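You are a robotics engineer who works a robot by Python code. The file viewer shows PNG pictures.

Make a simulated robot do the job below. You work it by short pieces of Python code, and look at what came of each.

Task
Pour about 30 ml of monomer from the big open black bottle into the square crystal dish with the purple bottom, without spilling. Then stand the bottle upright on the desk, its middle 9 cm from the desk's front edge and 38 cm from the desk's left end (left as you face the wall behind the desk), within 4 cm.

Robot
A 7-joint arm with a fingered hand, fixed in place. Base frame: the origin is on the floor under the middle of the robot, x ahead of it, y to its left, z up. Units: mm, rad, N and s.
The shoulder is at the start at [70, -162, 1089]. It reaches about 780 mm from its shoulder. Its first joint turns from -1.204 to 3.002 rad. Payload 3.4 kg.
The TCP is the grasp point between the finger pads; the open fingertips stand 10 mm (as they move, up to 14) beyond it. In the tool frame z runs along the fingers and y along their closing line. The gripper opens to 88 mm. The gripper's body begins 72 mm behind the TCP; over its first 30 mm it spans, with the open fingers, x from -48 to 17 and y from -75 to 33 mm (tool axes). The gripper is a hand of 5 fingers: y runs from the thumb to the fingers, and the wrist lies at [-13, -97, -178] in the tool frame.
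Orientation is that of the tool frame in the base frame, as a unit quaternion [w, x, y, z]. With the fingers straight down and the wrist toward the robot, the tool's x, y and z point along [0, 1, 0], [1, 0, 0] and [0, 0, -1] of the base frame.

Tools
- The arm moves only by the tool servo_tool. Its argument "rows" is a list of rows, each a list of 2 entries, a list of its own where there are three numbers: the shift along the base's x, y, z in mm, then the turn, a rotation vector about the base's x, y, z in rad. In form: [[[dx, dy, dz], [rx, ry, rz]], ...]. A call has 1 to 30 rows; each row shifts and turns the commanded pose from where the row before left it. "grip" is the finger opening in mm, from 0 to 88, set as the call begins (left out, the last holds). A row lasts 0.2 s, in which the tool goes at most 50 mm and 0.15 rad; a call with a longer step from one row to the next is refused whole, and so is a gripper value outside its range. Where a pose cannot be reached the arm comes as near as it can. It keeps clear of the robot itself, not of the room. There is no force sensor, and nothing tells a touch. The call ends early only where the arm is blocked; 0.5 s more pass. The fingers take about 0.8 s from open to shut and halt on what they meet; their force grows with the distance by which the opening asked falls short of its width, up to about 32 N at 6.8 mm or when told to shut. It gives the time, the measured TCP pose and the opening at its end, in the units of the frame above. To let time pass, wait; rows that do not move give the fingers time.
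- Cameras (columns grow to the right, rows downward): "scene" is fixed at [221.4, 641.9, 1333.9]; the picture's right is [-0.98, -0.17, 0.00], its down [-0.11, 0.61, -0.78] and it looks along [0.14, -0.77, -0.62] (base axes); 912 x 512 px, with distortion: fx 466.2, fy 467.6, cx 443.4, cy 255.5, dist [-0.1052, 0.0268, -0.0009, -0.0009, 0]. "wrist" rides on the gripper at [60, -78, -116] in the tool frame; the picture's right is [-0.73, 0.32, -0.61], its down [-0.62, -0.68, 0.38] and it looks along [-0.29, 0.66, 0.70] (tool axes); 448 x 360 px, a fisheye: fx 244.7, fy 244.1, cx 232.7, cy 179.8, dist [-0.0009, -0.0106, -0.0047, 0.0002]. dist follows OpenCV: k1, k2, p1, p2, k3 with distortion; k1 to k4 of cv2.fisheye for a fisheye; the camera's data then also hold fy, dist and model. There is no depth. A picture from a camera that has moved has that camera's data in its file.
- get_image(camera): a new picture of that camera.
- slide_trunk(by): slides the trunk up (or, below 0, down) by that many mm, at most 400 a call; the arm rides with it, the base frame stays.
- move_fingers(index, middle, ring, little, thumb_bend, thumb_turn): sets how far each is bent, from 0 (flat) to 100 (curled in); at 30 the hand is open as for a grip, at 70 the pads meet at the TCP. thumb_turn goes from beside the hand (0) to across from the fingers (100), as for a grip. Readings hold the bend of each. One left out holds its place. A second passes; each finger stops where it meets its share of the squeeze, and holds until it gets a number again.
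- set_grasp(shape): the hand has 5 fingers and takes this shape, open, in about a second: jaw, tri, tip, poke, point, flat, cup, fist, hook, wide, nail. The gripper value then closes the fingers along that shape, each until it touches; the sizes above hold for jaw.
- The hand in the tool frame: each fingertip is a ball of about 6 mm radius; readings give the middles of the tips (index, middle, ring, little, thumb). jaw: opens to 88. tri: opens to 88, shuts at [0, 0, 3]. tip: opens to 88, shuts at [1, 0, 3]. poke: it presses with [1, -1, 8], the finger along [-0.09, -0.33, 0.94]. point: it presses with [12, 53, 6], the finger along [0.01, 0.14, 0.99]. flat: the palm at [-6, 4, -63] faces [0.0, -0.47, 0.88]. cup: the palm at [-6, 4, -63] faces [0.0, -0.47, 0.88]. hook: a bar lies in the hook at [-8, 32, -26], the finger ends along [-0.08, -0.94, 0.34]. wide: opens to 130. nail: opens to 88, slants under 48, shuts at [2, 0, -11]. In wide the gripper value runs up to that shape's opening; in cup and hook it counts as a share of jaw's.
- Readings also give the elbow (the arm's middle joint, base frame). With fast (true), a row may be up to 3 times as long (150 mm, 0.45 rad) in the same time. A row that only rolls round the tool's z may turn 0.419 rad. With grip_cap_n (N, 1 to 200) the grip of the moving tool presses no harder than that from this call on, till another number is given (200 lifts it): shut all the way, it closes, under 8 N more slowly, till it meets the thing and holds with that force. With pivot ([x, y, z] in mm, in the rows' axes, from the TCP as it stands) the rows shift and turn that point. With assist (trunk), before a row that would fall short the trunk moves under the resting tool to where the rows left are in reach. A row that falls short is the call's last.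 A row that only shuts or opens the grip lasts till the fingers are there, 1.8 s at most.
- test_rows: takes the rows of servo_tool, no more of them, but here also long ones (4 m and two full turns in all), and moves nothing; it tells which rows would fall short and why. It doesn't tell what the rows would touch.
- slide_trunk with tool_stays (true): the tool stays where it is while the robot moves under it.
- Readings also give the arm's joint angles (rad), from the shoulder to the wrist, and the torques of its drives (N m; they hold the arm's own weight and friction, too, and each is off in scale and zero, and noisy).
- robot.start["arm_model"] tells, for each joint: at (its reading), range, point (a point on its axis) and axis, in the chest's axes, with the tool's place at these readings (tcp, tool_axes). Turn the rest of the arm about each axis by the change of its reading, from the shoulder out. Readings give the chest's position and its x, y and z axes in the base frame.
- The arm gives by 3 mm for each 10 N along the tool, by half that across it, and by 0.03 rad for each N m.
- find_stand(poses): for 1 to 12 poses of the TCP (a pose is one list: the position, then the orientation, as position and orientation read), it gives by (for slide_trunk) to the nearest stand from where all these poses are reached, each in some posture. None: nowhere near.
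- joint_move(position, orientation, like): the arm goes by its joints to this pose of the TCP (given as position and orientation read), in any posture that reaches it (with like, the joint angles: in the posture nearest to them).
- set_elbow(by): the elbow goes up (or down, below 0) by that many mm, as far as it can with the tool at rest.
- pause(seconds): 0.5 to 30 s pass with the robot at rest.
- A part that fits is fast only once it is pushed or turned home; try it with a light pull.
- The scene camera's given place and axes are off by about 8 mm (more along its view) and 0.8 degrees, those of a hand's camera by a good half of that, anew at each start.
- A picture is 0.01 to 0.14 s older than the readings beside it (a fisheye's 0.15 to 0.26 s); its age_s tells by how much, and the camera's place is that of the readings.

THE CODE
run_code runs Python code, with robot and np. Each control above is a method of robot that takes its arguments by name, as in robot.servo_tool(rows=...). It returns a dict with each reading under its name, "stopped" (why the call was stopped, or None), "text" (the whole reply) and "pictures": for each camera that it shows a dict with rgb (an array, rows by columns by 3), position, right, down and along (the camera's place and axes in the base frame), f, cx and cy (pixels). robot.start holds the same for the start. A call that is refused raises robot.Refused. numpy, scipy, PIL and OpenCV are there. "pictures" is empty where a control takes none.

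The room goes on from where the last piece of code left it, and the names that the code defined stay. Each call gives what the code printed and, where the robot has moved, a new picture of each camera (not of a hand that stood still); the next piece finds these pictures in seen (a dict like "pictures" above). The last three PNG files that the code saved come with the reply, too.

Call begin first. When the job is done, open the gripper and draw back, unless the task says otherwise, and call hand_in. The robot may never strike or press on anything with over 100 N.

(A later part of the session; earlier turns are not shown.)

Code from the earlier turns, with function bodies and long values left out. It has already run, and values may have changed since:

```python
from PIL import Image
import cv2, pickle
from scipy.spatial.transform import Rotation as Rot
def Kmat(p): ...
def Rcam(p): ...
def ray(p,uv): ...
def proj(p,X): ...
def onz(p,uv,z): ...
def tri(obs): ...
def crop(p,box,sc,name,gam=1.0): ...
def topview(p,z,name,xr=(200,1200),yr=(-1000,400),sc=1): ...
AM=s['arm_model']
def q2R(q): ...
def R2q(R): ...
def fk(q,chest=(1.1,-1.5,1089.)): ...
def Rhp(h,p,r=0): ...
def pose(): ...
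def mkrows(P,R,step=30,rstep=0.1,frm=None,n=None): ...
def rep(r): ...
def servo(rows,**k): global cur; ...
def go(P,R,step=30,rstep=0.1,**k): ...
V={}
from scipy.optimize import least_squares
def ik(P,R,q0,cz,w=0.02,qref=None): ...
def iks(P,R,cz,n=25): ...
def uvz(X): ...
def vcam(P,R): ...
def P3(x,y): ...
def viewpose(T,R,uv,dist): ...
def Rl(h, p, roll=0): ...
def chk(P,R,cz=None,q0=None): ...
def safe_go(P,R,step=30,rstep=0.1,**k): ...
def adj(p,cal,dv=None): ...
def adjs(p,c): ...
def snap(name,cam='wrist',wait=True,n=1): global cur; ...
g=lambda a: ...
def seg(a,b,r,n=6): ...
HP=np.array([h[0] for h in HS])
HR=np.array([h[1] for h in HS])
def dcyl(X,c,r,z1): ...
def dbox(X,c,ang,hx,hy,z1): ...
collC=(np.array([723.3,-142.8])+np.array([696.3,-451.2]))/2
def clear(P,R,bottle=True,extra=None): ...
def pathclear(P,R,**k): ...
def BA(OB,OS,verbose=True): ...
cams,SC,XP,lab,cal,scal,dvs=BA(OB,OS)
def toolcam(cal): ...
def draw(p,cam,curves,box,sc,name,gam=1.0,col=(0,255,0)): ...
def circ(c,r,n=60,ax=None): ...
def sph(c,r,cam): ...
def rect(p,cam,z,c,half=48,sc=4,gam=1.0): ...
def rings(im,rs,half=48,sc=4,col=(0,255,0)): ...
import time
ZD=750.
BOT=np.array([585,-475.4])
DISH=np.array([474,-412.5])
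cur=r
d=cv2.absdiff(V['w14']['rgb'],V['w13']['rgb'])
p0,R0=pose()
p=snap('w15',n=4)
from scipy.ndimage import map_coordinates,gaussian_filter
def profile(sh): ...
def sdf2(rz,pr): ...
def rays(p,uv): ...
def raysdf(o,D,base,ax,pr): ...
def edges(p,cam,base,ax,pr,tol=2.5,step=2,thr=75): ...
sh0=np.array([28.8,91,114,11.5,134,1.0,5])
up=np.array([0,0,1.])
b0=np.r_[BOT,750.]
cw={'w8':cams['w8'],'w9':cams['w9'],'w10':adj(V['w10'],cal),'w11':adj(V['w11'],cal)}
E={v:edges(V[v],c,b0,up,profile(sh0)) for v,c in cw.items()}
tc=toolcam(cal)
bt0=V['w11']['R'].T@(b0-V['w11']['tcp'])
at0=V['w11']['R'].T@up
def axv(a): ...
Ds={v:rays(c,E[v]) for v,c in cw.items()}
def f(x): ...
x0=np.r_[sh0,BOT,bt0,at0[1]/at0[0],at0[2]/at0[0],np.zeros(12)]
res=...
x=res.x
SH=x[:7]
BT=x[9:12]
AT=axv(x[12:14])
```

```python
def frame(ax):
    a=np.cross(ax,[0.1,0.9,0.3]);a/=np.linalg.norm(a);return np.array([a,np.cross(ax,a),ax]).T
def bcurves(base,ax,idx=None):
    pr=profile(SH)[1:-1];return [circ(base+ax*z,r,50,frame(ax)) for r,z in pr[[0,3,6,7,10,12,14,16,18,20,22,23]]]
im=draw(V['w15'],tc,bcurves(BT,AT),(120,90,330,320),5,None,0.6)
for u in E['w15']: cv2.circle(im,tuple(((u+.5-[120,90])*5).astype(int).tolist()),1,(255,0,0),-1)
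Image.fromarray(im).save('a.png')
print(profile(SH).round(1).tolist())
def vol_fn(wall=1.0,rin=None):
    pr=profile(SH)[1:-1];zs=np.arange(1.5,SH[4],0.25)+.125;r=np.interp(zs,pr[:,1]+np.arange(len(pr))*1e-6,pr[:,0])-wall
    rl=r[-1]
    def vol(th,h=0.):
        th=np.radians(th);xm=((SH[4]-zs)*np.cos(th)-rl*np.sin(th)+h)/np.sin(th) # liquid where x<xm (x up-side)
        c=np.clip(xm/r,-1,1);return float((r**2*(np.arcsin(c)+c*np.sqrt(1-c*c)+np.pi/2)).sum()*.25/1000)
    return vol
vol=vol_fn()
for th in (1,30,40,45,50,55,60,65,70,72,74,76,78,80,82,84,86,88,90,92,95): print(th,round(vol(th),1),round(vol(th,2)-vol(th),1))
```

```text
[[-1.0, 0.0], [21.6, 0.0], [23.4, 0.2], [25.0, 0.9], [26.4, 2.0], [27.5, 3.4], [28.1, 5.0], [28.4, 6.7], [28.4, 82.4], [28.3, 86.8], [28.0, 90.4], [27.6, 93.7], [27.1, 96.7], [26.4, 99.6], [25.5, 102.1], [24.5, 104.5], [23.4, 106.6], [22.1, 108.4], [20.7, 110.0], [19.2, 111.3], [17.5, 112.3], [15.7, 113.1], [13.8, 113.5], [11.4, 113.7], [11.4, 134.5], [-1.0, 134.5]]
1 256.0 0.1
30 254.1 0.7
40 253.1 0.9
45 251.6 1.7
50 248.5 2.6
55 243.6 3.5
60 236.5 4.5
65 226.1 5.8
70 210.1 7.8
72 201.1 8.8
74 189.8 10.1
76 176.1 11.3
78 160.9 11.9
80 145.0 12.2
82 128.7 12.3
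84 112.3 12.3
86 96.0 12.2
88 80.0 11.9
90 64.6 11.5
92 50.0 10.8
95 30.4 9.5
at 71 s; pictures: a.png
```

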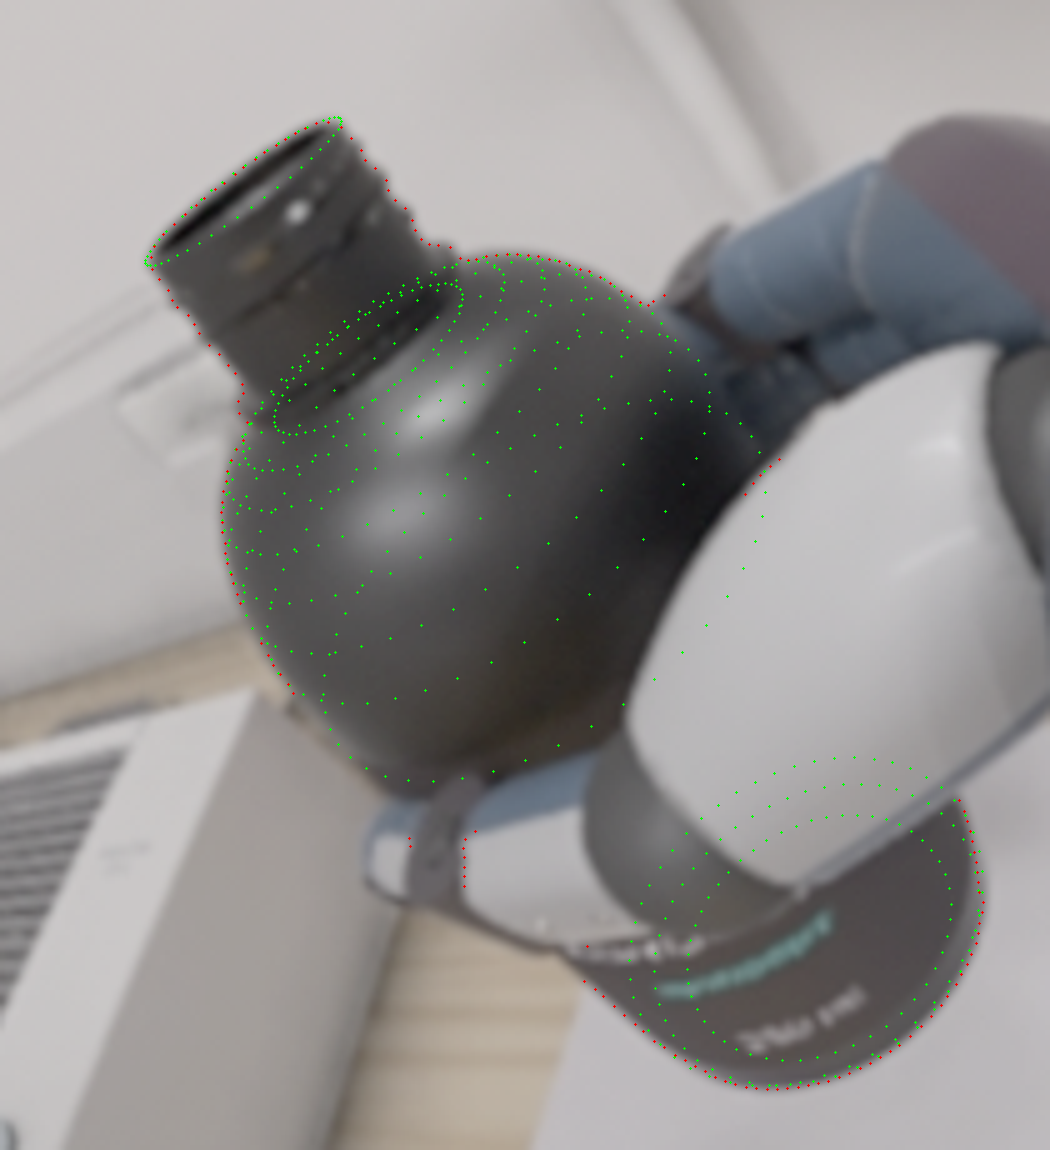

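```python
def jac(q,cz,X):
    R=np.eye(3);t=np.zeros(3);J=[];A=[]
    for i in range(7):
        p=np.array(AM['point'][i]);a=np.array(AM['axis'][i]);a=a/np.linalg.norm(a)
        pw=R@p+t+np.array([1.1,-1.5,cz]);aw=R@a;J.append(np.cross(aw,X-pw));A.append(aw)
        Ri=Rot.from_rotvec(a*(q[i]-AM['at'][i])).as_matrix();t=R@(p-Ri@p)+t;R=R@Ri
    return np.array(J),np.array(A)
def readT(n):
    global cur
    T_=[];Q=[]
    for i in range(n):
        cur=robot.pause(seconds=0.5);T_.append(cur['joint torques']);Q.append(cur['joint angles'])
    return np.array(T_),np.array(Q)
p0,R0=pose();print('Nm per 28 g',jac(cur['joint angles'],1159,p0)[0][:,2]*0.275/1000)
t0=time.time()
for c in range(3):
    for sg in (1,-1):
        servo([[[0,0,3*sg],[0,0,0]]]*4);robot.pause(seconds=1);T_,Q=readT(12);print(sg,T_.mean(0),T_.std(0).round(2),Q.mean(0))
print(time.time()-t0)
p=snap('w16',n=2);print(cur['finger_gap'],cur['fingertips'])
d=cv2.absdiff(V['w16']['rgb'],V['w15']['rgb']);crop(np.clip(d.astype(int)*4,0,255).astype(np.uint8),(120,90,330,320),3,'a.png')
```

```text
Nm per 28 g [0.119 0.095 0.088 0.087 0.031 0.028 0.008]
1 [ 4.837 11.801  4.978  4.587  0.566  0.763  0.034] [0.25 0.23 0.16 0.17 0.02 0.02 0.03] [-0.082  0.806  0.48   1.379  1.656 -0.548  0.471]
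-1 [ 4.947 11.747  4.881  4.826  0.572  0.703  0.033] [0.17 0.23 0.17 0.19 0.02 0.03 0.02] [-0.066  0.78   0.482  1.347  1.677 -0.56   0.41 ]
1 [ 4.871 11.85   4.971  4.711  0.555  0.774  0.029] [0.15 0.22 0.23 0.26 0.02 0.03 0.02] [-0.087  0.813  0.475  1.379  1.667 -0.541  0.473]
-1 [ 4.945 11.658  4.814  4.73   0.571  0.735  0.017] [0.24 0.21 0.24 0.17 0.02 0.03 0.03] [-0.072  0.785  0.476  1.351  1.686 -0.552  0.412]
1 [ 4.858 11.878  5.078  4.612  0.563  0.749  0.027] [0.21 0.17 0.15 0.15 0.04 0.03 0.03] [-0.087  0.812  0.476  1.381  1.663 -0.543  0.473]
-1 [ 4.902 11.62   4.987  4.878  0.61   0.697  0.026] [0.12 0.26 0.1  0.2  0.03 0.03 0.03] [-0.068  0.784  0.478  1.347  1.684 -0.553  0.41 ]
101.24657559394836
43.7 [[4.8, 25.8, 2.7], [-9.2, 27.0, 3.4], [-23.3, 28.8, -2.0], [-36.0, 25.1, -10.4], [0.8, -32.0, 1.4]]
at 121 s; pictures: scene, wrist, a.png
```

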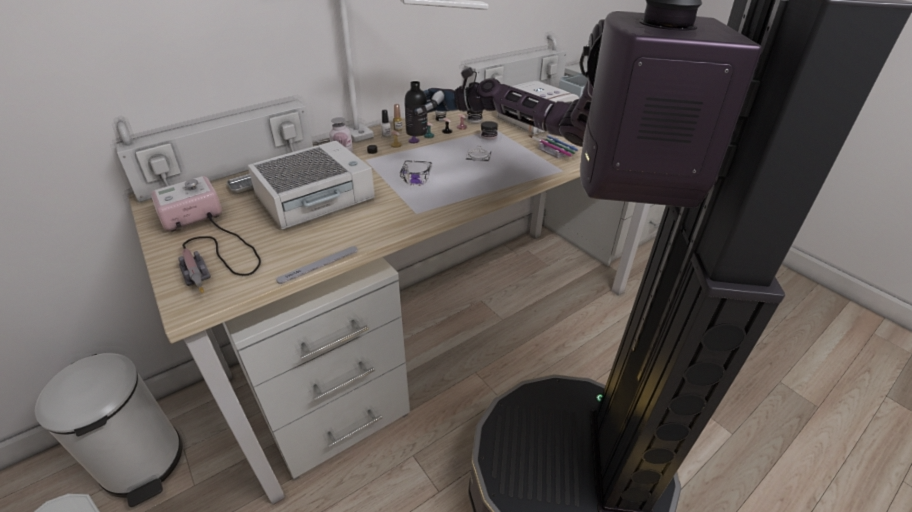

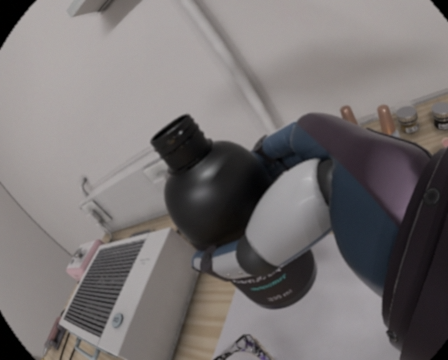

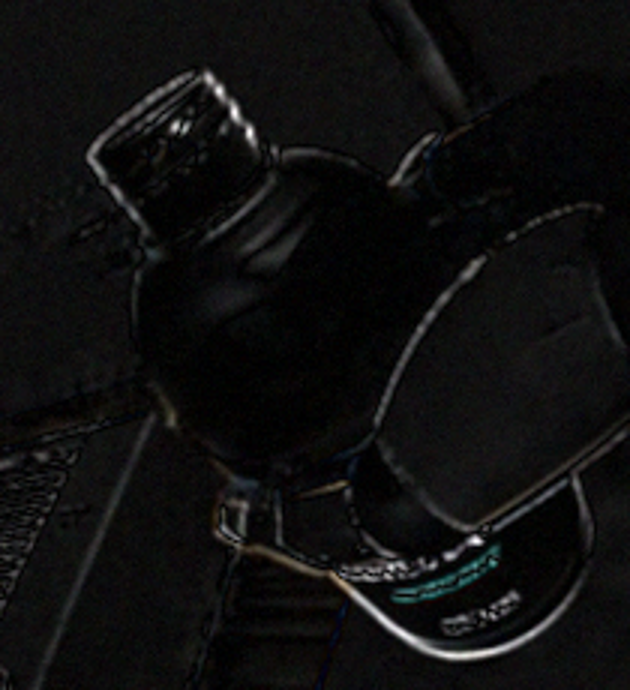

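```python
t0=time.time()
for i in range(5):
    r=robot.get_image(camera='wrist');print(r.get('time'),r.get('joint torques'))
print(time.time()-t0,list(r.keys()))
```

```text
None None
None None
None None
None None
None None
5.7651307582855225 ['stopped', 'text', 'taken', 'pictures']
at 121 s; pictures: none, as the robot has not moved
```

```python
WB=[(1,[4.837,11.801,4.978,4.587,0.566,0.763,0.034],[-0.082,0.806,0.48,1.379,1.656,-0.548,0.471]),
(-1,[4.947,11.747,4.881,4.826,0.572,0.703,0.033],[-0.066,0.78,0.482,1.347,1.677,-0.56,0.41]),
(1,[4.871,11.85,4.971,4.711,0.555,0.774,0.029],[-0.087,0.813,0.475,1.379,1.667,-0.541,0.473]),
(-1,[4.945,11.658,4.814,4.73,0.571,0.735,0.017],[-0.072,0.785,0.476,1.351,1.686,-0.552,0.412]),
(1,[4.858,11.878,5.078,4.612,0.563,0.749,0.027],[-0.087,0.812,0.476,1.381,1.663,-0.543,0.473]),
(-1,[4.902,11.62,4.987,4.878,0.61,0.697,0.026],[-0.068,0.784,0.478,1.347,1.684,-0.553,0.41])]
def weigh(nc,n=12,show=True):
    out=[]
    for c in range(nc):
        for sg in (1,-1):
            servo([[[0,0,3*sg],[0,0,0]]]*4);robot.pause(seconds=1);T_,Q=readT(n);out.append((sg,T_.mean(0),Q.mean(0)))
            if show:print(sg,T_.mean(0),Q.mean(0))
    return out
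WB+=weigh(2)
PW,RW=pose();QW=np.array(cur['joint angles']);EW=np.array(cur['elbow']);CZW=cur['chest position'][2];print(PW,EW,CZW)
def fit_inhand(p,bt,at):
    pr=profile(SH);e=edges(p,tc,bt,at,pr,tol=2.5);D=rays(tc,e)
    x0=np.r_[bt,at[1]/at[0],at[2]/at[0]]
    f=lambda x:np.r_[raysdf(tc['position'],D,x[:3],axv(x[3:]),pr)[0]/0.3,(x-x0)/[3,3,3,.05,.05]]
    r=least_squares(f,x0,loss='cauchy',x_scale=[1,1,1,.02,.02],max_nfev=15)
    return r.x[:3],axv(r.x[3:]),len(e),np.median(abs(r.fun))*.3
p=snap('w17',n=2)
for v in ('w15','w16','w17'): print(fit_inhand(V[v],BT,AT))
```

```text
1 [ 4.845 11.835  5.021  4.65   0.557  0.78   0.034] [-0.084  0.81   0.476  1.379  1.66  -0.545  0.475]
-1 [ 4.895 11.668  4.822  4.696  0.587  0.711  0.018] [-0.065  0.784  0.476  1.347  1.681 -0.555  0.414]
1 [ 4.873 11.797  5.128  4.706  0.572  0.76   0.033] [-0.084  0.808  0.48   1.381  1.658 -0.546  0.475]
-1 [ 4.954 11.626  4.892  4.772  0.594  0.724  0.029] [-0.068  0.78   0.482  1.349  1.68  -0.559  0.41 ]
[ 500.5 -509.6  915.7] [  79.7 -387.4  949.2] 1158.0
(array([-69.403,  -6.202,  10.816]), array([ 0.956,  0.021, -0.292]), 164, np.float64(0.08671984167084545))
(array([-69.457,  -7.249,  11.08 ]), array([ 0.954,  0.029, -0.298]), 163, np.float64(0.0959127562170794))
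(array([-69.045,  -7.883,  11.187]), array([ 0.953,  0.037, -0.3  ]), 161, np.float64(0.07318782853585615))
at 155 s; pictures: scene, wrist
```

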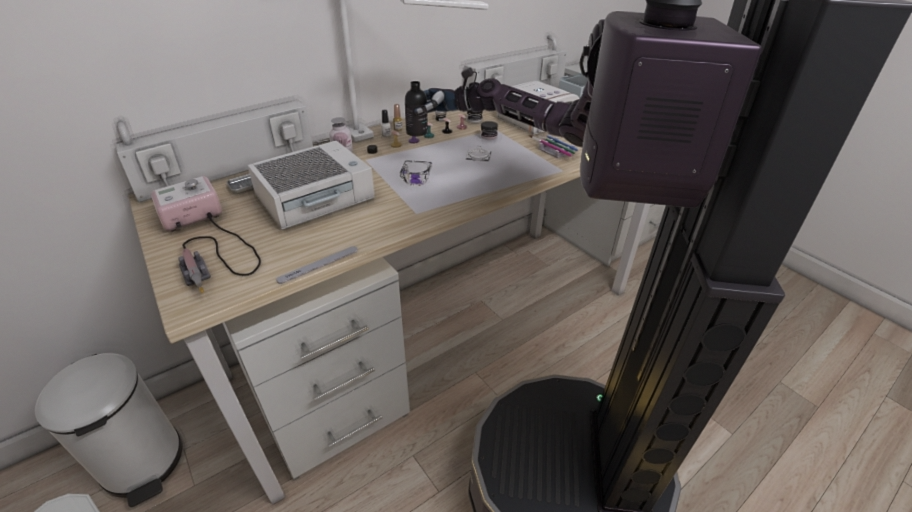

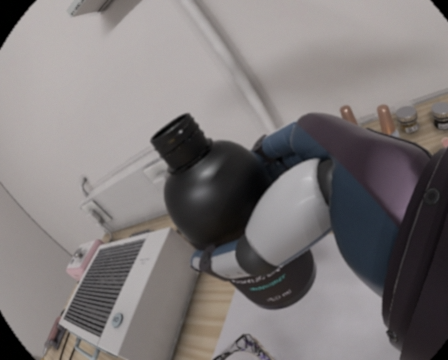

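```python
BT,AT,_,_=fit_inhand(V['w17'],BT,AT)
aL=np.array([0,.6028,.7979])
def pourR(th,phi,psi,at=None):
    at=AT if at is None else at
    ap=aL-(aL@at)*at;ap/=np.linalg.norm(ap);b=np.cross(at,ap);th,phi,psi=np.radians([th,phi,psi])
    d=b*np.cos(psi)+ap*np.sin(psi);e=np.array([np.cos(phi),np.sin(phi),0])
    aw=up*np.cos(th)+e*np.sin(th);dw=e*np.cos(th)-up*np.sin(th)
    return np.array([aw,dw,np.cross(aw,dw)]).T@np.array([at,d,np.cross(at,d)]),d,e
def bsurf():
    pr=profile(SH)[1:-1];zs=np.r_[pr[:7,1],np.arange(12,82,8),pr[7:23,1],117,122,128,134.4];rs=np.interp(zs,pr[:,1]+np.arange(len(pr))*1e-6,pr[:,0])+np.where(zs>114,1.5,0)
    X=np.concatenate([circ(BT+AT*z,r,24,frame(AT)) for z,r in zip(zs,rs)]);return X,np.zeros(len(X))
HS=[]
for x,y,zt in ((5,27,3),(-9,28,3),(-23,29,-1),(-36,26,-10)):
    HS+=seg([x,y,zt],[x,46,-22],8,4)+seg([x,46,-22],[x,38,-60],10,4)+seg([x,38,-60],[x*.8-2,-20,-100],14,5)
HS+=seg([0,-32,2],[0,-46,-18],9,4)+seg([0,-46,-18],[0,-46,-45],11,4)+seg([0,-46,-45],[0,-30,-85],17,5)+seg([-13,-38,-105],[-13,-97,-178],42,5)+[(np.array([60,-78,-116.]),25),(np.array([-13,-97,-178.]),58)]
HPo,HRo=HP,HR
HP=np.array([h[0] for h in HS]);HR=np.array([h[1] for h in HS])
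def clear(P,R,bottle=False,extra=None):
    X=np.array(P)+HP@R.T;r=HR
    if extra is not None: X=np.r_[X,np.array(P)+extra[0]@R.T];r=np.r_[r,extra[1]]
    o=dict(desk=X[:,2]-ZD,dish=dbox(X,DISH,0,37,37,793),coll=dbox(X,collC,np.radians(45),120,102,837),cap=dcyl(X,[641,-573],14,767),stand=dcyl(X,[585,-631],16,800),stand2=dcyl(X,[538,-665],16,800),stand3=dcyl(X,[495,-705],16,800),lid=dbox(X,[330,-586],0,37,37,782),brush=dcyl(X,[690,-500],22,860))
    if bottle:o['bottle']=dcyl(X,BOT,28.5,885)
    return {k:round(float((v-r).min()),1) for k,v in o.items()}
def pourpose(th,phi,psi,back=8,zl=None,cl=8):
    R,d,e=pourR(th,phi,psi);L=BT+AT*SH[4]+d*10.4;ex=bsurf()
    for z in ([zl] if zl else np.arange(805,930,0.5)):
        Lw=np.r_[DISH,z]-e*back;P=Lw-R@L
        if zl: break
        c=clear(P,R,extra=ex)
        if c['dish']>=cl and c['desk']>=cl+2: break
    return P,R,Lw
for phi,psi in ((90,25),(75,25),(75,35)):
    print(phi,psi);q=QW.copy()
    for th in (20,35,45,55,65,75,85,92):
        P,R,Lw=pourpose(th,phi,psi);q,e=ik(P,R,q,1159);cam=vcam(P,R);dd=cam['position']-np.r_[DISH,775]
        c=clear(P,R,extra=bsurf())
        print(th,'lipz',Lw[2],P.round(),q.round(2),round(e,2),'elev',np.degrees(np.arcsin(dd[2]/np.linalg.norm(dd))).round(),proj(cam,np.r_[DISH,785]).round(),c['desk'],c['dish'],c['lid'])
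```

```text
90 25
20 lipz 929.5 [ 483. -446.  870.] [ 0.02  0.8   0.41  1.22  1.79 -0.94 -0.21] 0.0 elev 59.0 [[209. 310.]] 48.9 6.7 98.1
35 lipz 878.0 [ 483. -461.  827.] [ 0.02  0.77  0.37  1.19  1.69 -0.85 -0.42] 0.0 elev 54.0 [[157. 274.]] 10.3 8.2 72.8
45 lipz 865.0 [ 483. -469.  822.] [-0.01  0.78  0.36  1.26  1.59 -0.76 -0.45] 0.0 elev 53.0 [[135. 258.]] 10.1 9.9 76.3
55 lipz 849.0 [ 483. -476.  815.] [-0.05  0.78  0.34  1.32  1.47 -0.67 -0.47] 0.0 elev 50.0 [[119. 235.]] 10.0 11.4 77.5
65 lipz 835.0 [ 483. -481.  811.] [-0.08  0.78  0.32  1.39  1.3  -0.59 -0.45] 0.0 elev 48.0 [[109. 213.]] 14.3 8.4 79.6
75 lipz 826.0 [ 483. -484.  813.] [-0.1   0.75  0.33  1.47  1.07 -0.56 -0.4 ] 0.0 elev 45.0 [[104. 194.]] 25.5 8.0 80.9
85 lipz 818.5 [ 483. -486.  817.] [-0.11  0.69  0.36  1.55  0.83 -0.56 -0.39] 0.0 elev 42.0 [[103. 178.]] 39.7 8.0 84.5
92 lipz 814.0 [ 483. -485.  820.] [-0.1   0.64  0.37  1.6   0.68 -0.56 -0.4 ] 0.0 elev 40.0 [[105. 167.]] 45.3 8.2 88.5
75 25
20 lipz 929.5 [ 474. -448.  870.] [-0.22  0.79  0.43  1.52  1.57 -0.58  0.19] 0.0 elev 59.0 [[209. 310.]] 48.9 6.1 98.6
35 lipz 883.0 [ 470. -462.  832.] [-0.22  0.79  0.36  1.5   1.37 -0.5   0.13] 0.0 elev 55.0 [[158. 278.]] 15.3 8.2 71.7
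45 lipz 865.5 [ 468. -470.  822.] [-0.22  0.78  0.36  1.53  1.13 -0.5   0.19] 0.0 elev 53.0 [[135. 258.]] 10.6 8.0 61.5
55 lipz 853.5 [ 466. -476.  819.] [-0.2   0.74  0.38  1.58  0.88 -0.55  0.22] 0.0 elev 51.0 [[118. 240.]] 14.5 8.2 55.0
65 lipz 836.0 [ 465. -481.  812.] [-0.18  0.69  0.38  1.62  0.66 -0.58  0.21] 0.0 elev 48.0 [[109. 214.]] 15.3 8.1 50.1
75 lipz 827.5 [ 464. -484.  814.] [-0.16  0.64  0.38  1.67  0.46 -0.63  0.2 ] 0.0 elev 46.0 [[103. 196.]] 27.0 8.3 50.3
85 lipz 819.5 [ 464. -486.  818.] [-0.14  0.59  0.37  1.71  0.26 -0.67  0.16] 0.0 elev 43.0 [[102. 178.]] 40.7 8.1 54.2
92 lipz 815.0 [ 464. -485.  821.] [-0.13  0.56  0.35  1.74  0.13 -0.7   0.14] 0.0 elev 40.0 [[104. 168.]] 46.3 8.4 59.3
75 35
20 lipz 929.5 [ 473. -446.  869.] [-0.11  0.83  0.41  1.38  1.72 -0.81 -0.  ] 0.0 elev 60.0 [[210. 298.]] 48.9 6.1 98.6
35 lipz 882.5 [ 469. -460.  831.] [-0.13  0.85  0.34  1.38  1.53 -0.7  -0.05] 0.0 elev 57.0 [[162. 264.]] 14.7 8.0 71.9
45 lipz 865.0 [ 467. -468.  821.] [-0.16  0.87  0.3   1.44  1.33 -0.65  0.03] 0.0 elev 56.0 [[140. 244.]] 10.0 10.4 61.3
55 lipz 849.5 [ 465. -475.  814.] [-0.16  0.87  0.29  1.5   1.08 -0.66  0.13] 0.0 elev 55.0 [[125. 223.]] 10.3 8.3 54.1
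65 lipz 836.0 [ 464. -480.  811.] [-0.15  0.83  0.28  1.57  0.82 -0.7   0.2 ] 0.0 elev 54.0 [[115. 203.]] 15.2 8.2 50.0
75 lipz 827.0 [ 463. -484.  812.] [-0.14  0.8   0.27  1.64  0.58 -0.77  0.24] 0.0 elev 52.0 [[110. 186.]] 26.4 8.0 50.0
85 lipz 819.5 [ 463. -485.  816.] [-0.11  0.77  0.24  1.7   0.36 -0.84  0.25] 0.0 elev 50.0 [[109. 171.]] 40.5 8.0 54.0
92 lipz 815.0 [ 463. -485.  820.] [-0.1   0.74  0.21  1.73  0.22 -0.89  0.25] 0.0 elev 48.0 [[109. 162.]] 48.8 8.3 59.5
at 155 s; pictures: none, as the robot has not moved
```

```python
PHI,PSI=90,30
Pc,Rc=np.array([501,-509,915.3]),RW.copy()
def rows_to(wps,step=8,rstep=0.04,ease=False):
    rows=[];p,R=Pc,Rc
    for P,Rn in wps:
        rows+=mkrows(P,Rn,step,rstep,frm=(p,R));p,R=np.array(P,float),Rn
    return rows,p,R
def wpclear(wps):
    m={};p,R=Pc,Rc;ex=bsurf()
    for P,Rn in wps:
        rv=Rot.from_matrix(Rn@R.T).as_rotvec()
        for t in np.linspace(0,1,8):
            for a,b in clear(p+(np.array(P)-p)*t,Rot.from_rotvec(rv*t).as_matrix()@R,extra=ex).items(): m[a]=min(m.get(a,999),b)
        p,R=np.array(P,float),Rn
    return m
def run(wps,step=8,rstep=0.04,test=False,quiet=False,**k):
    global Pc,Rc
    rows,p,R=rows_to(wps,step,rstep)
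    if test:
        rr,_,_=rows_to(wps,45,0.14);tx=robot.test_rows(rows=rr[:30])['text'].split('\n')[0]
        if not tx.startswith('every'): print('NOT MOVED',tx);return False
    servo(rows,**k);Pc,Rc=p,R
    if not quiet:
        rep(cur);pm,Rm=pose();print('  meas-cmd',pm-Pc,np.degrees(Rot.from_matrix(Rm@Rc.T).as_rotvec()))
    return not cur['stopped']
def state(p):
    global BT,AT
    BT,AT,n,e=fit_inhand(p,BT,AT);aw=p['R']@AT;th=np.degrees(np.arccos(aw[2]));ac=Rc@AT
    dw=-(up-aw*aw[2]);dw/=np.linalg.norm(dw);L=p['tcp']+p['R']@(BT+AT*SH[4])+dw*10.4
    print('inhand',BT.round(1),AT,n,round(e,2),'tilt meas',th.round(2),'tilt cmd',np.degrees(np.arccos(ac[2])).round(2),'lip',L.round(1));return th,L
wps=[pourpose(15,PHI,PSI,back=45,zl=965)[:2],pourpose(30,PHI,PSI,back=18,zl=925)[:2],pourpose(45,PHI,PSI,back=8,zl=876)[:2]]
print(wpclear(wps))
if min(wpclear(wps).values())>12 and run(wps,7,0.035,test=True):
    p=snap('p45',n=2);state(p);crop(p,(0,0,448,360),3,'a.png')
```

```text
{'desk': 21.0, 'dish': 20.5, 'coll': 133.9, 'cap': 136.4, 'stand': 114.4, 'stand2': 115.3, 'stand3': 134.4, 'lid': 84.7, 'brush': 140.9}
t 162.5 stop None pos [482.4, -468.9, 832.2] gap 43.9 q [0.012, 0.852, 0.314, 1.258, 1.6, -0.841, -0.415] elbow [100.4, -401.7, 958.9] chest 1157.0
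  meas-cmd [-0.212 -0.29   0.076] [-0.018 -0.157  0.325]
inhand [-68.8  -7.6  12.8] [ 0.948  0.035 -0.317] 129 0.09 tilt meas 43.85 tilt cmd 44.06 lip [ 473.1 -421.6  876.4]
at 163 s; pictures: scene, wrist, a.png
```

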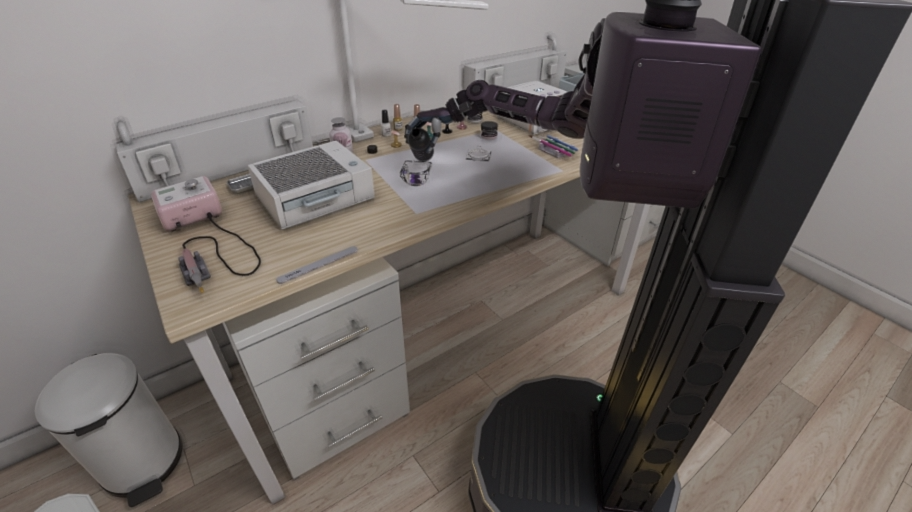

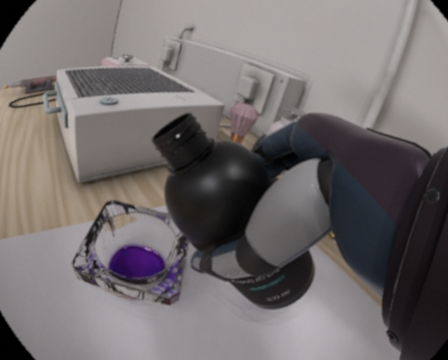

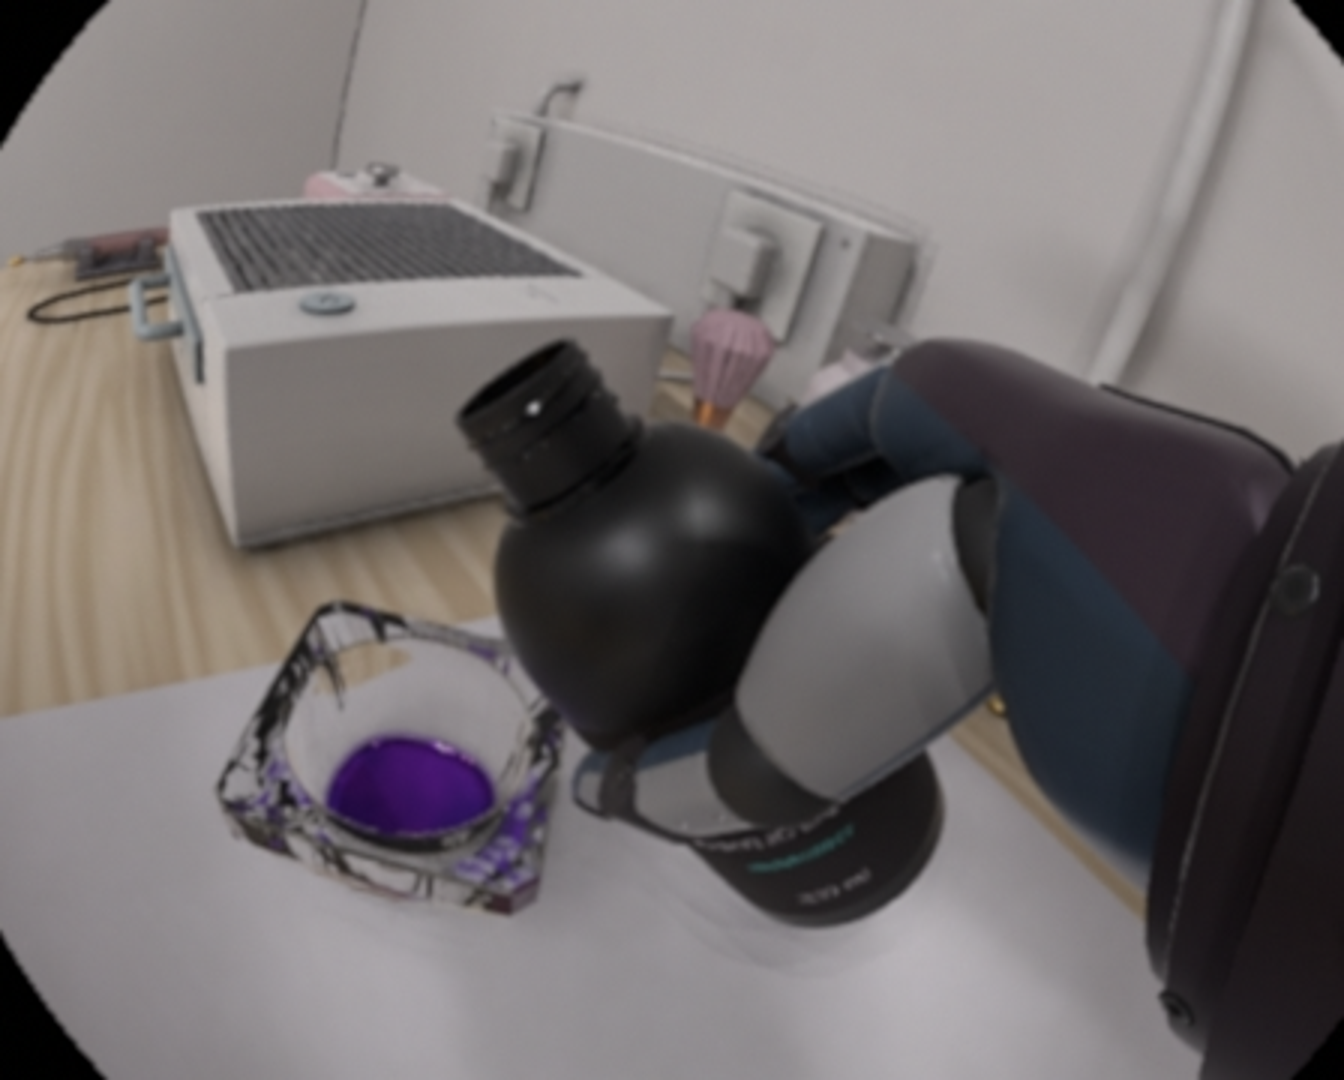

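```python
def overlay(p,L,name=None,box=(40,90,260,320),sc=4,gam=0.8):
    cam=adj(p,cal);cs=[circ(np.r_[DISH,792],29),np.array([[L[0],L[1],z] for z in np.arange(792,L[2],3)]),circ([L[0],L[1],792],2,10)]
    return draw(p,cam,cs,box,sc,name,gam)
cur=robot.pause(seconds=5)
p=snap('p45b',wait=False,n=2);th,L=state(p);print(cur['finger_gap'],cur['fingertips']);overlay(p,L,'a.png')
```

```text
inhand [-68.8  -7.6  12.8] [ 0.948  0.035 -0.317] 146 0.09 tilt meas 43.83 tilt cmd 44.03 lip [ 473.2 -421.6  876.4]
43.7 [[6.2, 25.5, 2.9], [-8.4, 27.4, 2.9], [-22.7, 29.0, 0.0], [-35.0, 25.2, -11.6], [1.3, -31.7, 2.7]]
at 168 s; pictures: scene, wrist, a.png
```

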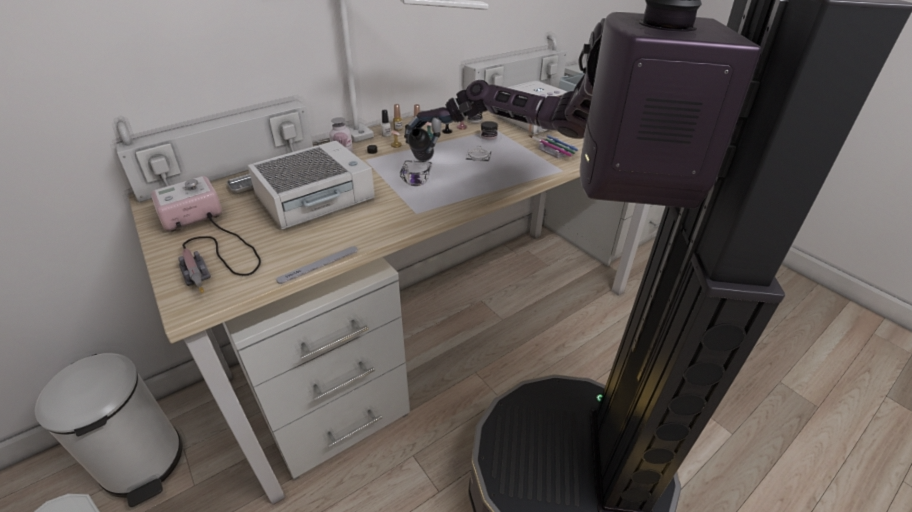

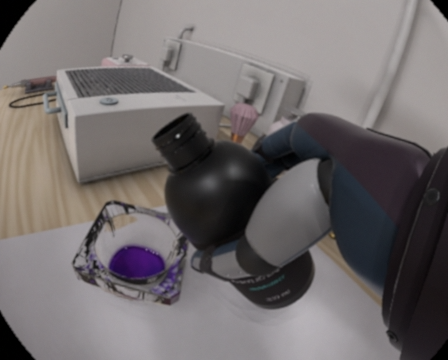

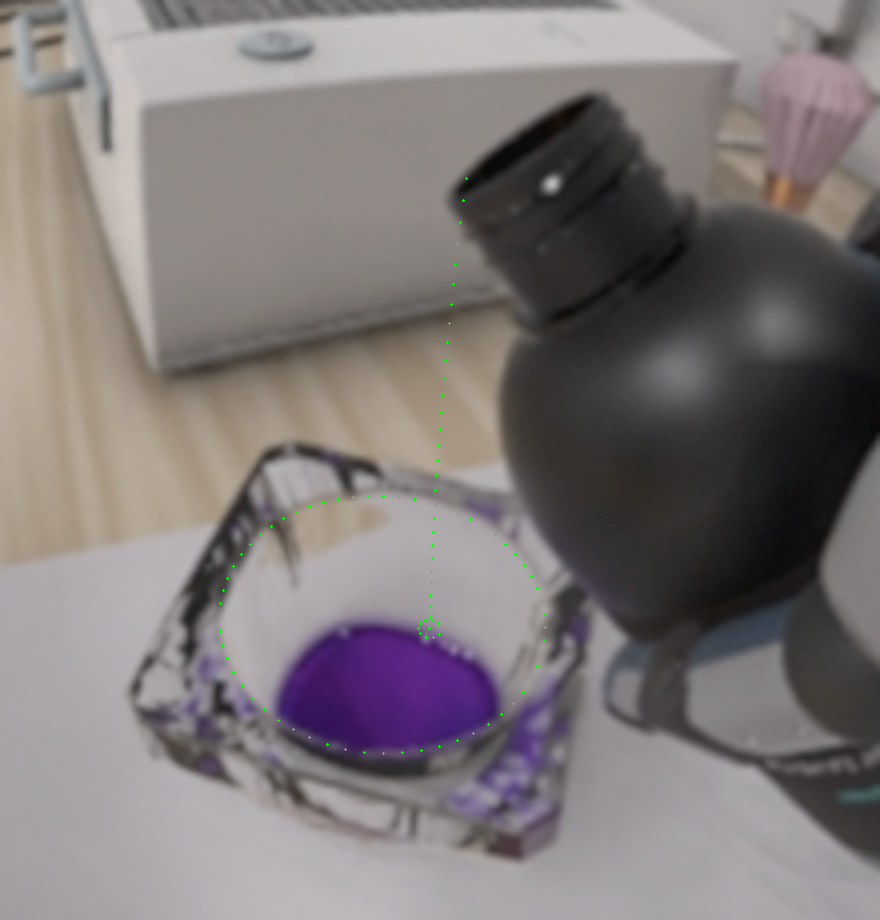

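```python
LOG=[]
def tilt_to(th,back=8,cl=8,rstep=0.02,step=3,hold=0,name=None,zl=None):
    P,R,Lw=pourpose(th,PHI,PSI,back=back,cl=cl,zl=zl)
    run([(P,R)],step,rstep,quiet=True)
    p=snap(name or 'p%.1f'%th,wait=True,n=1)
    t_,L=state(p);LOG.append((cur['time'],th,t_,name or 'p%.1f'%th));p['L']=L;p['th']=t_;p['t']=cur['time'];return p
def tile(p,sc=3,box=(50,100,220,300),gam=0.85,txt=None):
    a=(255*(p['rgb']/255.)**gam).astype(np.uint8)
    im=np.array(Image.fromarray(a).crop(box).resize((int((box[2]-box[0])*sc),int((box[3]-box[1])*sc)),Image.BICUBIC))
    cv2.putText(im,txt or '%.1f t%.1f'%(p.get('th',0),p.get('t',0)),(5,20),0,0.7,(255,0,0),2);return im
def montage(ps,name='a.png',**k): Image.fromarray(np.hstack([tile(p,**k) for p in ps])).save(name)
ps=[tilt_to(t,cl=9) for t in (51,56,60)];montage(ps)
```

```text
inhand [-68.9  -7.8  12.6] [ 0.947  0.035 -0.319] 122 0.1 tilt meas 50.78 tilt cmd 50.91 lip [ 472.7 -419.6  856.6]
inhand [-69.   -7.7  12.8] [ 0.947  0.036 -0.318] 120 0.11 tilt meas 56.13 tilt cmd 56.01 lip [ 473.6 -419.1  848.4]
inhand [-68.9  -7.7  12.9] [ 0.946  0.036 -0.321] 117 0.12 tilt meas 59.91 tilt cmd 59.86 lip [ 472.5 -418.3  841.3]
at 174 s; pictures: scene, wrist, a.png
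```

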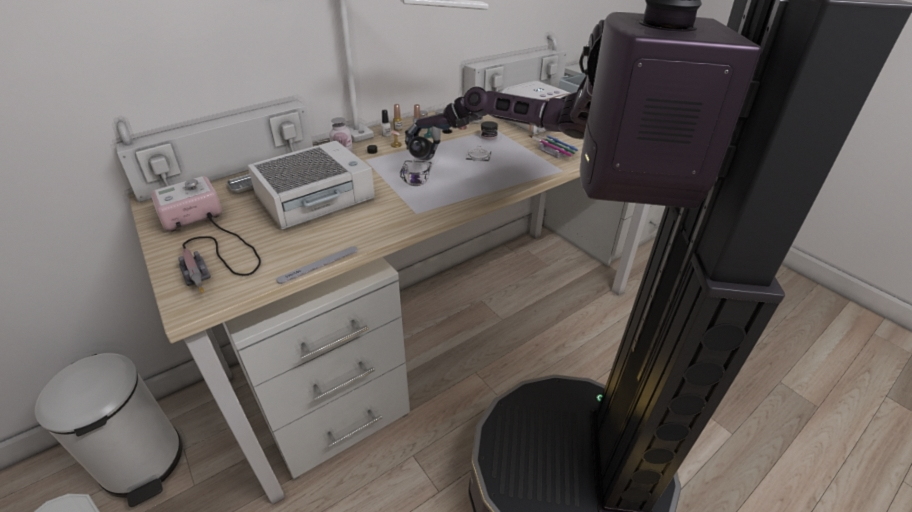

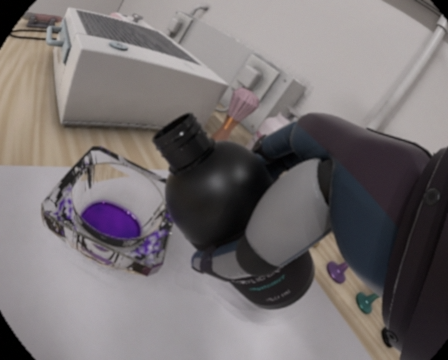

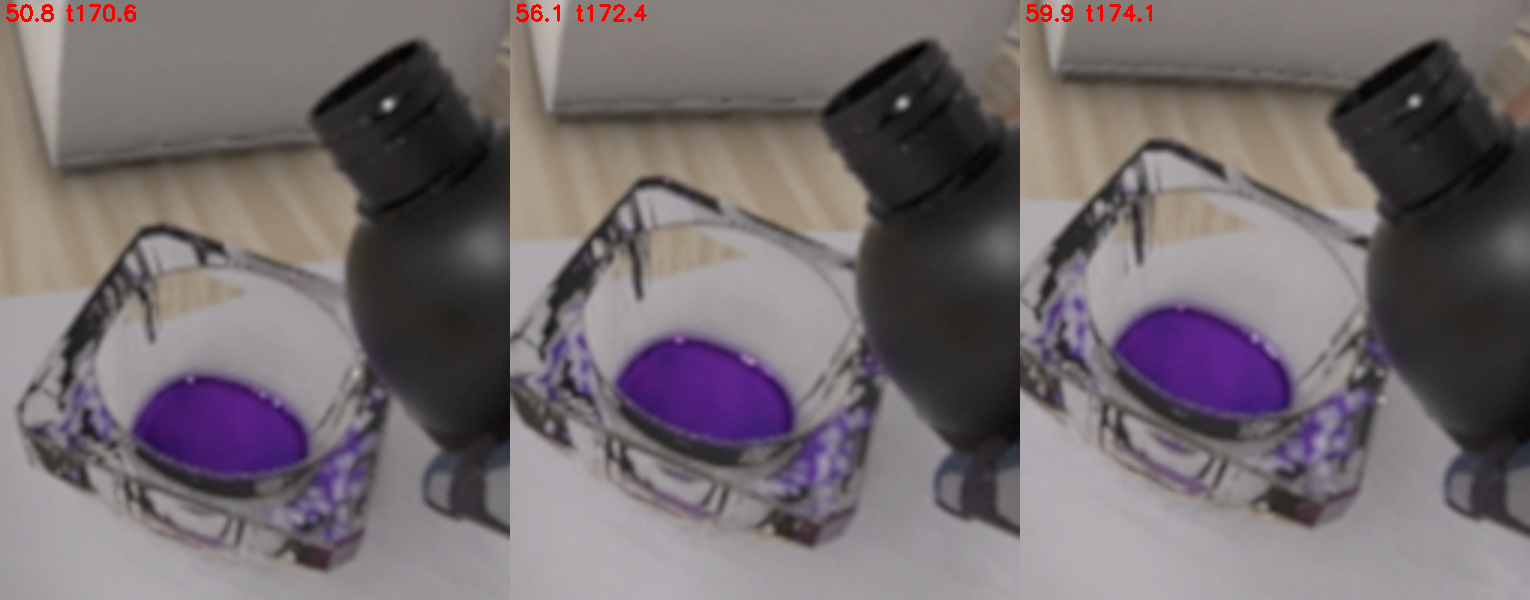

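```python
BOX=(30,85,200,285)
ps=[tilt_to(t,cl=9) for t in (62,64,66)];montage(ps,box=BOX)
```

```text
inhand [-69.   -7.9  12.9] [ 0.947  0.04  -0.32 ] 125 0.12 tilt meas 62.19 tilt cmd 61.98 lip [ 474.7 -419.1  838.8]
inhand [-68.6  -8.   12.7] [ 0.944  0.034 -0.328] 98 0.1 tilt meas 63.58 tilt cmd 63.66 lip [ 471.  -418.9  836.4]
inhand [-67.6  -9.3  13.1] [ 0.94   0.059 -0.335] 70 0.07 tilt meas 65.15 tilt cmd 65.08 lip [ 474.7 -419.2  835.1]
at 179 s; pictures: scene, wrist, a.png
```

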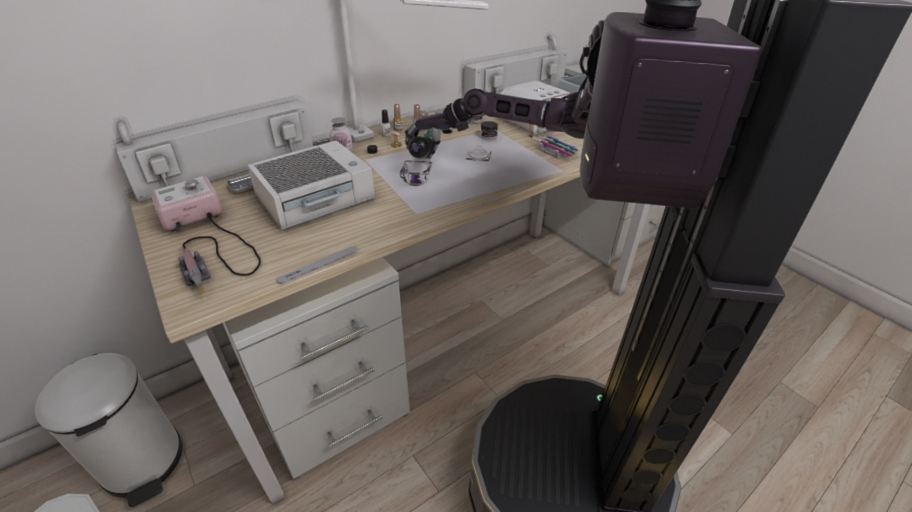

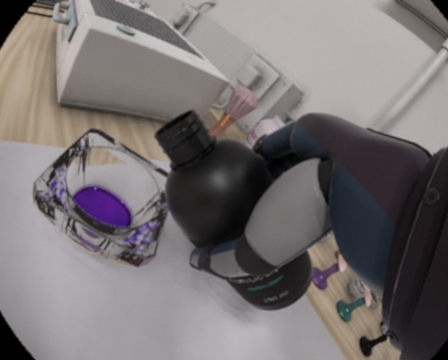

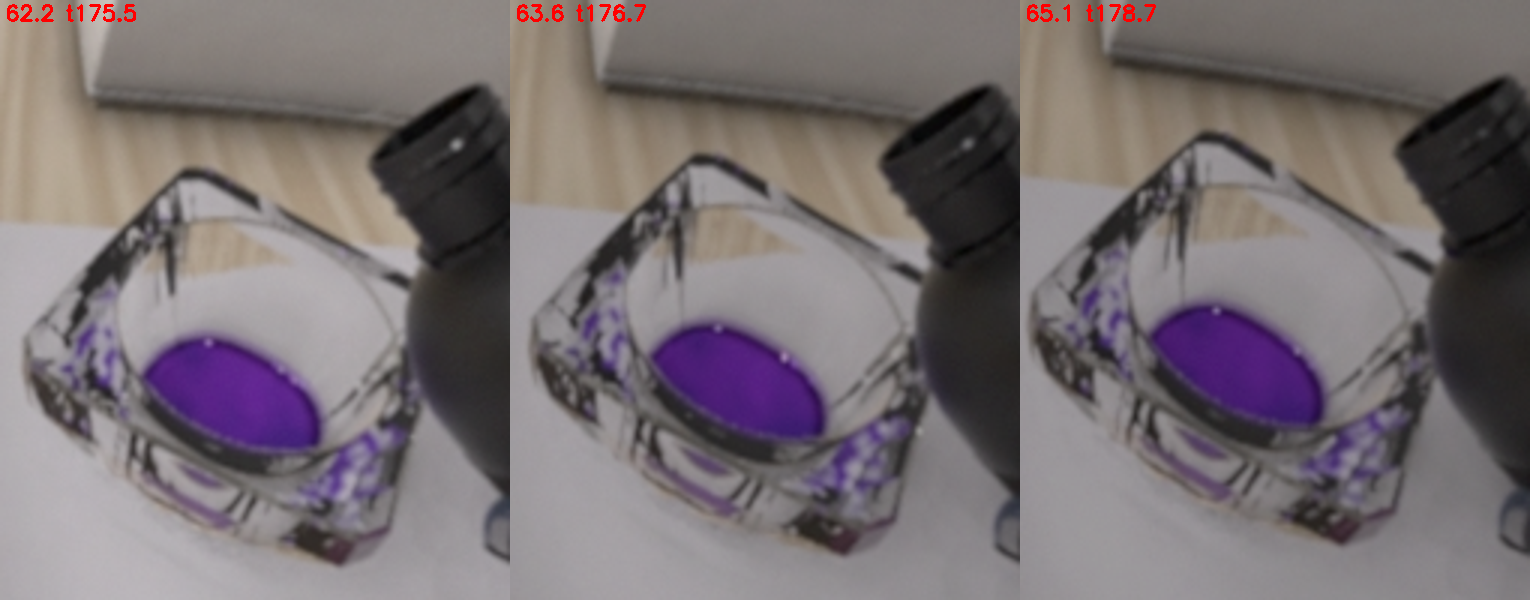

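```python
def edges(p,cam,base,ax,pr,tol=2.5,step=1,thr=62):
    g=gaussian_filter(p['rgb'].astype(float).mean(2),0.5)
    m=(g<thr).astype(np.uint8);cs,_=cv2.findContours(m,cv2.RETR_LIST,cv2.CHAIN_APPROX_NONE);pts=np.concatenate([c[:,0,:] for c in cs]).astype(float)[::step]
    c=proj(cam,[base+ax*67])[0];pts=pts[np.linalg.norm(pts-c,axis=1)<130]
    sd,z=raysdf(cam['position'],rays(cam,pts),base,ax,pr);pts=pts[abs(sd)<tol]
    gy,gx=np.gradient(gaussian_filter(g,1));out=[]
    for x,y in pts:
        n=np.array([gx[int(y),int(x)],gy[int(y),int(x)]]);n/=np.linalg.norm(n)+1e-9;t=np.linspace(-4,4,33);v=map_coordinates(g,[y+n[1]*t,x+n[0]*t],order=1)
        a,b=v[:5].mean(),v[-5:].mean()
        if a>58 or b<80 or v[-8:].std()>8: continue
        i=np.argmax(v>(a+b)/2)
        if i==0: continue
        tt=t[i-1]+(t[i]-t[i-1])*((a+b)/2-v[i-1])/(v[i]-v[i-1]);out.append([x+n[0]*tt,y+n[1]*tt])
    return np.array(out)
for v in ('p60.0','p62.0','p64.0','p66.0'): print(v,fit_inhand(V[v],BT,AT))
for i in range(2):
    cur=robot.pause(seconds=3);p=snap('h%d'%i,wait=False);p['th'],p['L']=state(p);p['t']=cur['time'];print(cur['finger_gap'],cur['fingertips'])
montage([V['p66.0'],V['h1']],box=(120,90,330,320))
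```

```text
p60.0 (array([-68.929,  -7.672,  13.019]), array([ 0.945,  0.031, -0.325]), 243, np.float64(0.16556083477704053))
p62.0 (array([-68.983,  -7.931,  12.955]), array([ 0.946,  0.035, -0.323]), 220, np.float64(0.1630834827935761))
p64.0 (array([-69.012,  -8.002,  12.991]), array([ 0.947,  0.041, -0.32 ]), 280, np.float64(0.15889400868754072))
p66.0 (array([-68.116,  -9.296,  13.469]), array([ 0.943,  0.069, -0.325]), 285, np.float64(0.14869589293861996))
inhand [-68.   -9.2  13.6] [ 0.941  0.057 -0.334] 235 0.19 tilt meas 65.22 tilt cmd 65.14 lip [ 474.7 -419.5  834.4]
42.5 [[6.2, 25.5, 2.9], [-9.8, 26.8, 2.9], [-22.9, 29.1, -0.4], [-36.2, 24.4, -11.5], [1.9, -31.5, 2.4]]
inhand [-68.   -9.1  13.6] [ 0.941  0.057 -0.334] 227 0.23 tilt meas 65.21 tilt cmd 65.14 lip [ 474.8 -419.5  834.5]
42.5 [[6.2, 25.5, 2.9], [-9.8, 26.8, 2.9], [-22.9, 29.1, -0.4], [-36.2, 24.4, -11.5], [1.9, -31.5, 2.4]]
at 185 s; pictures: scene, wrist, a.png
```

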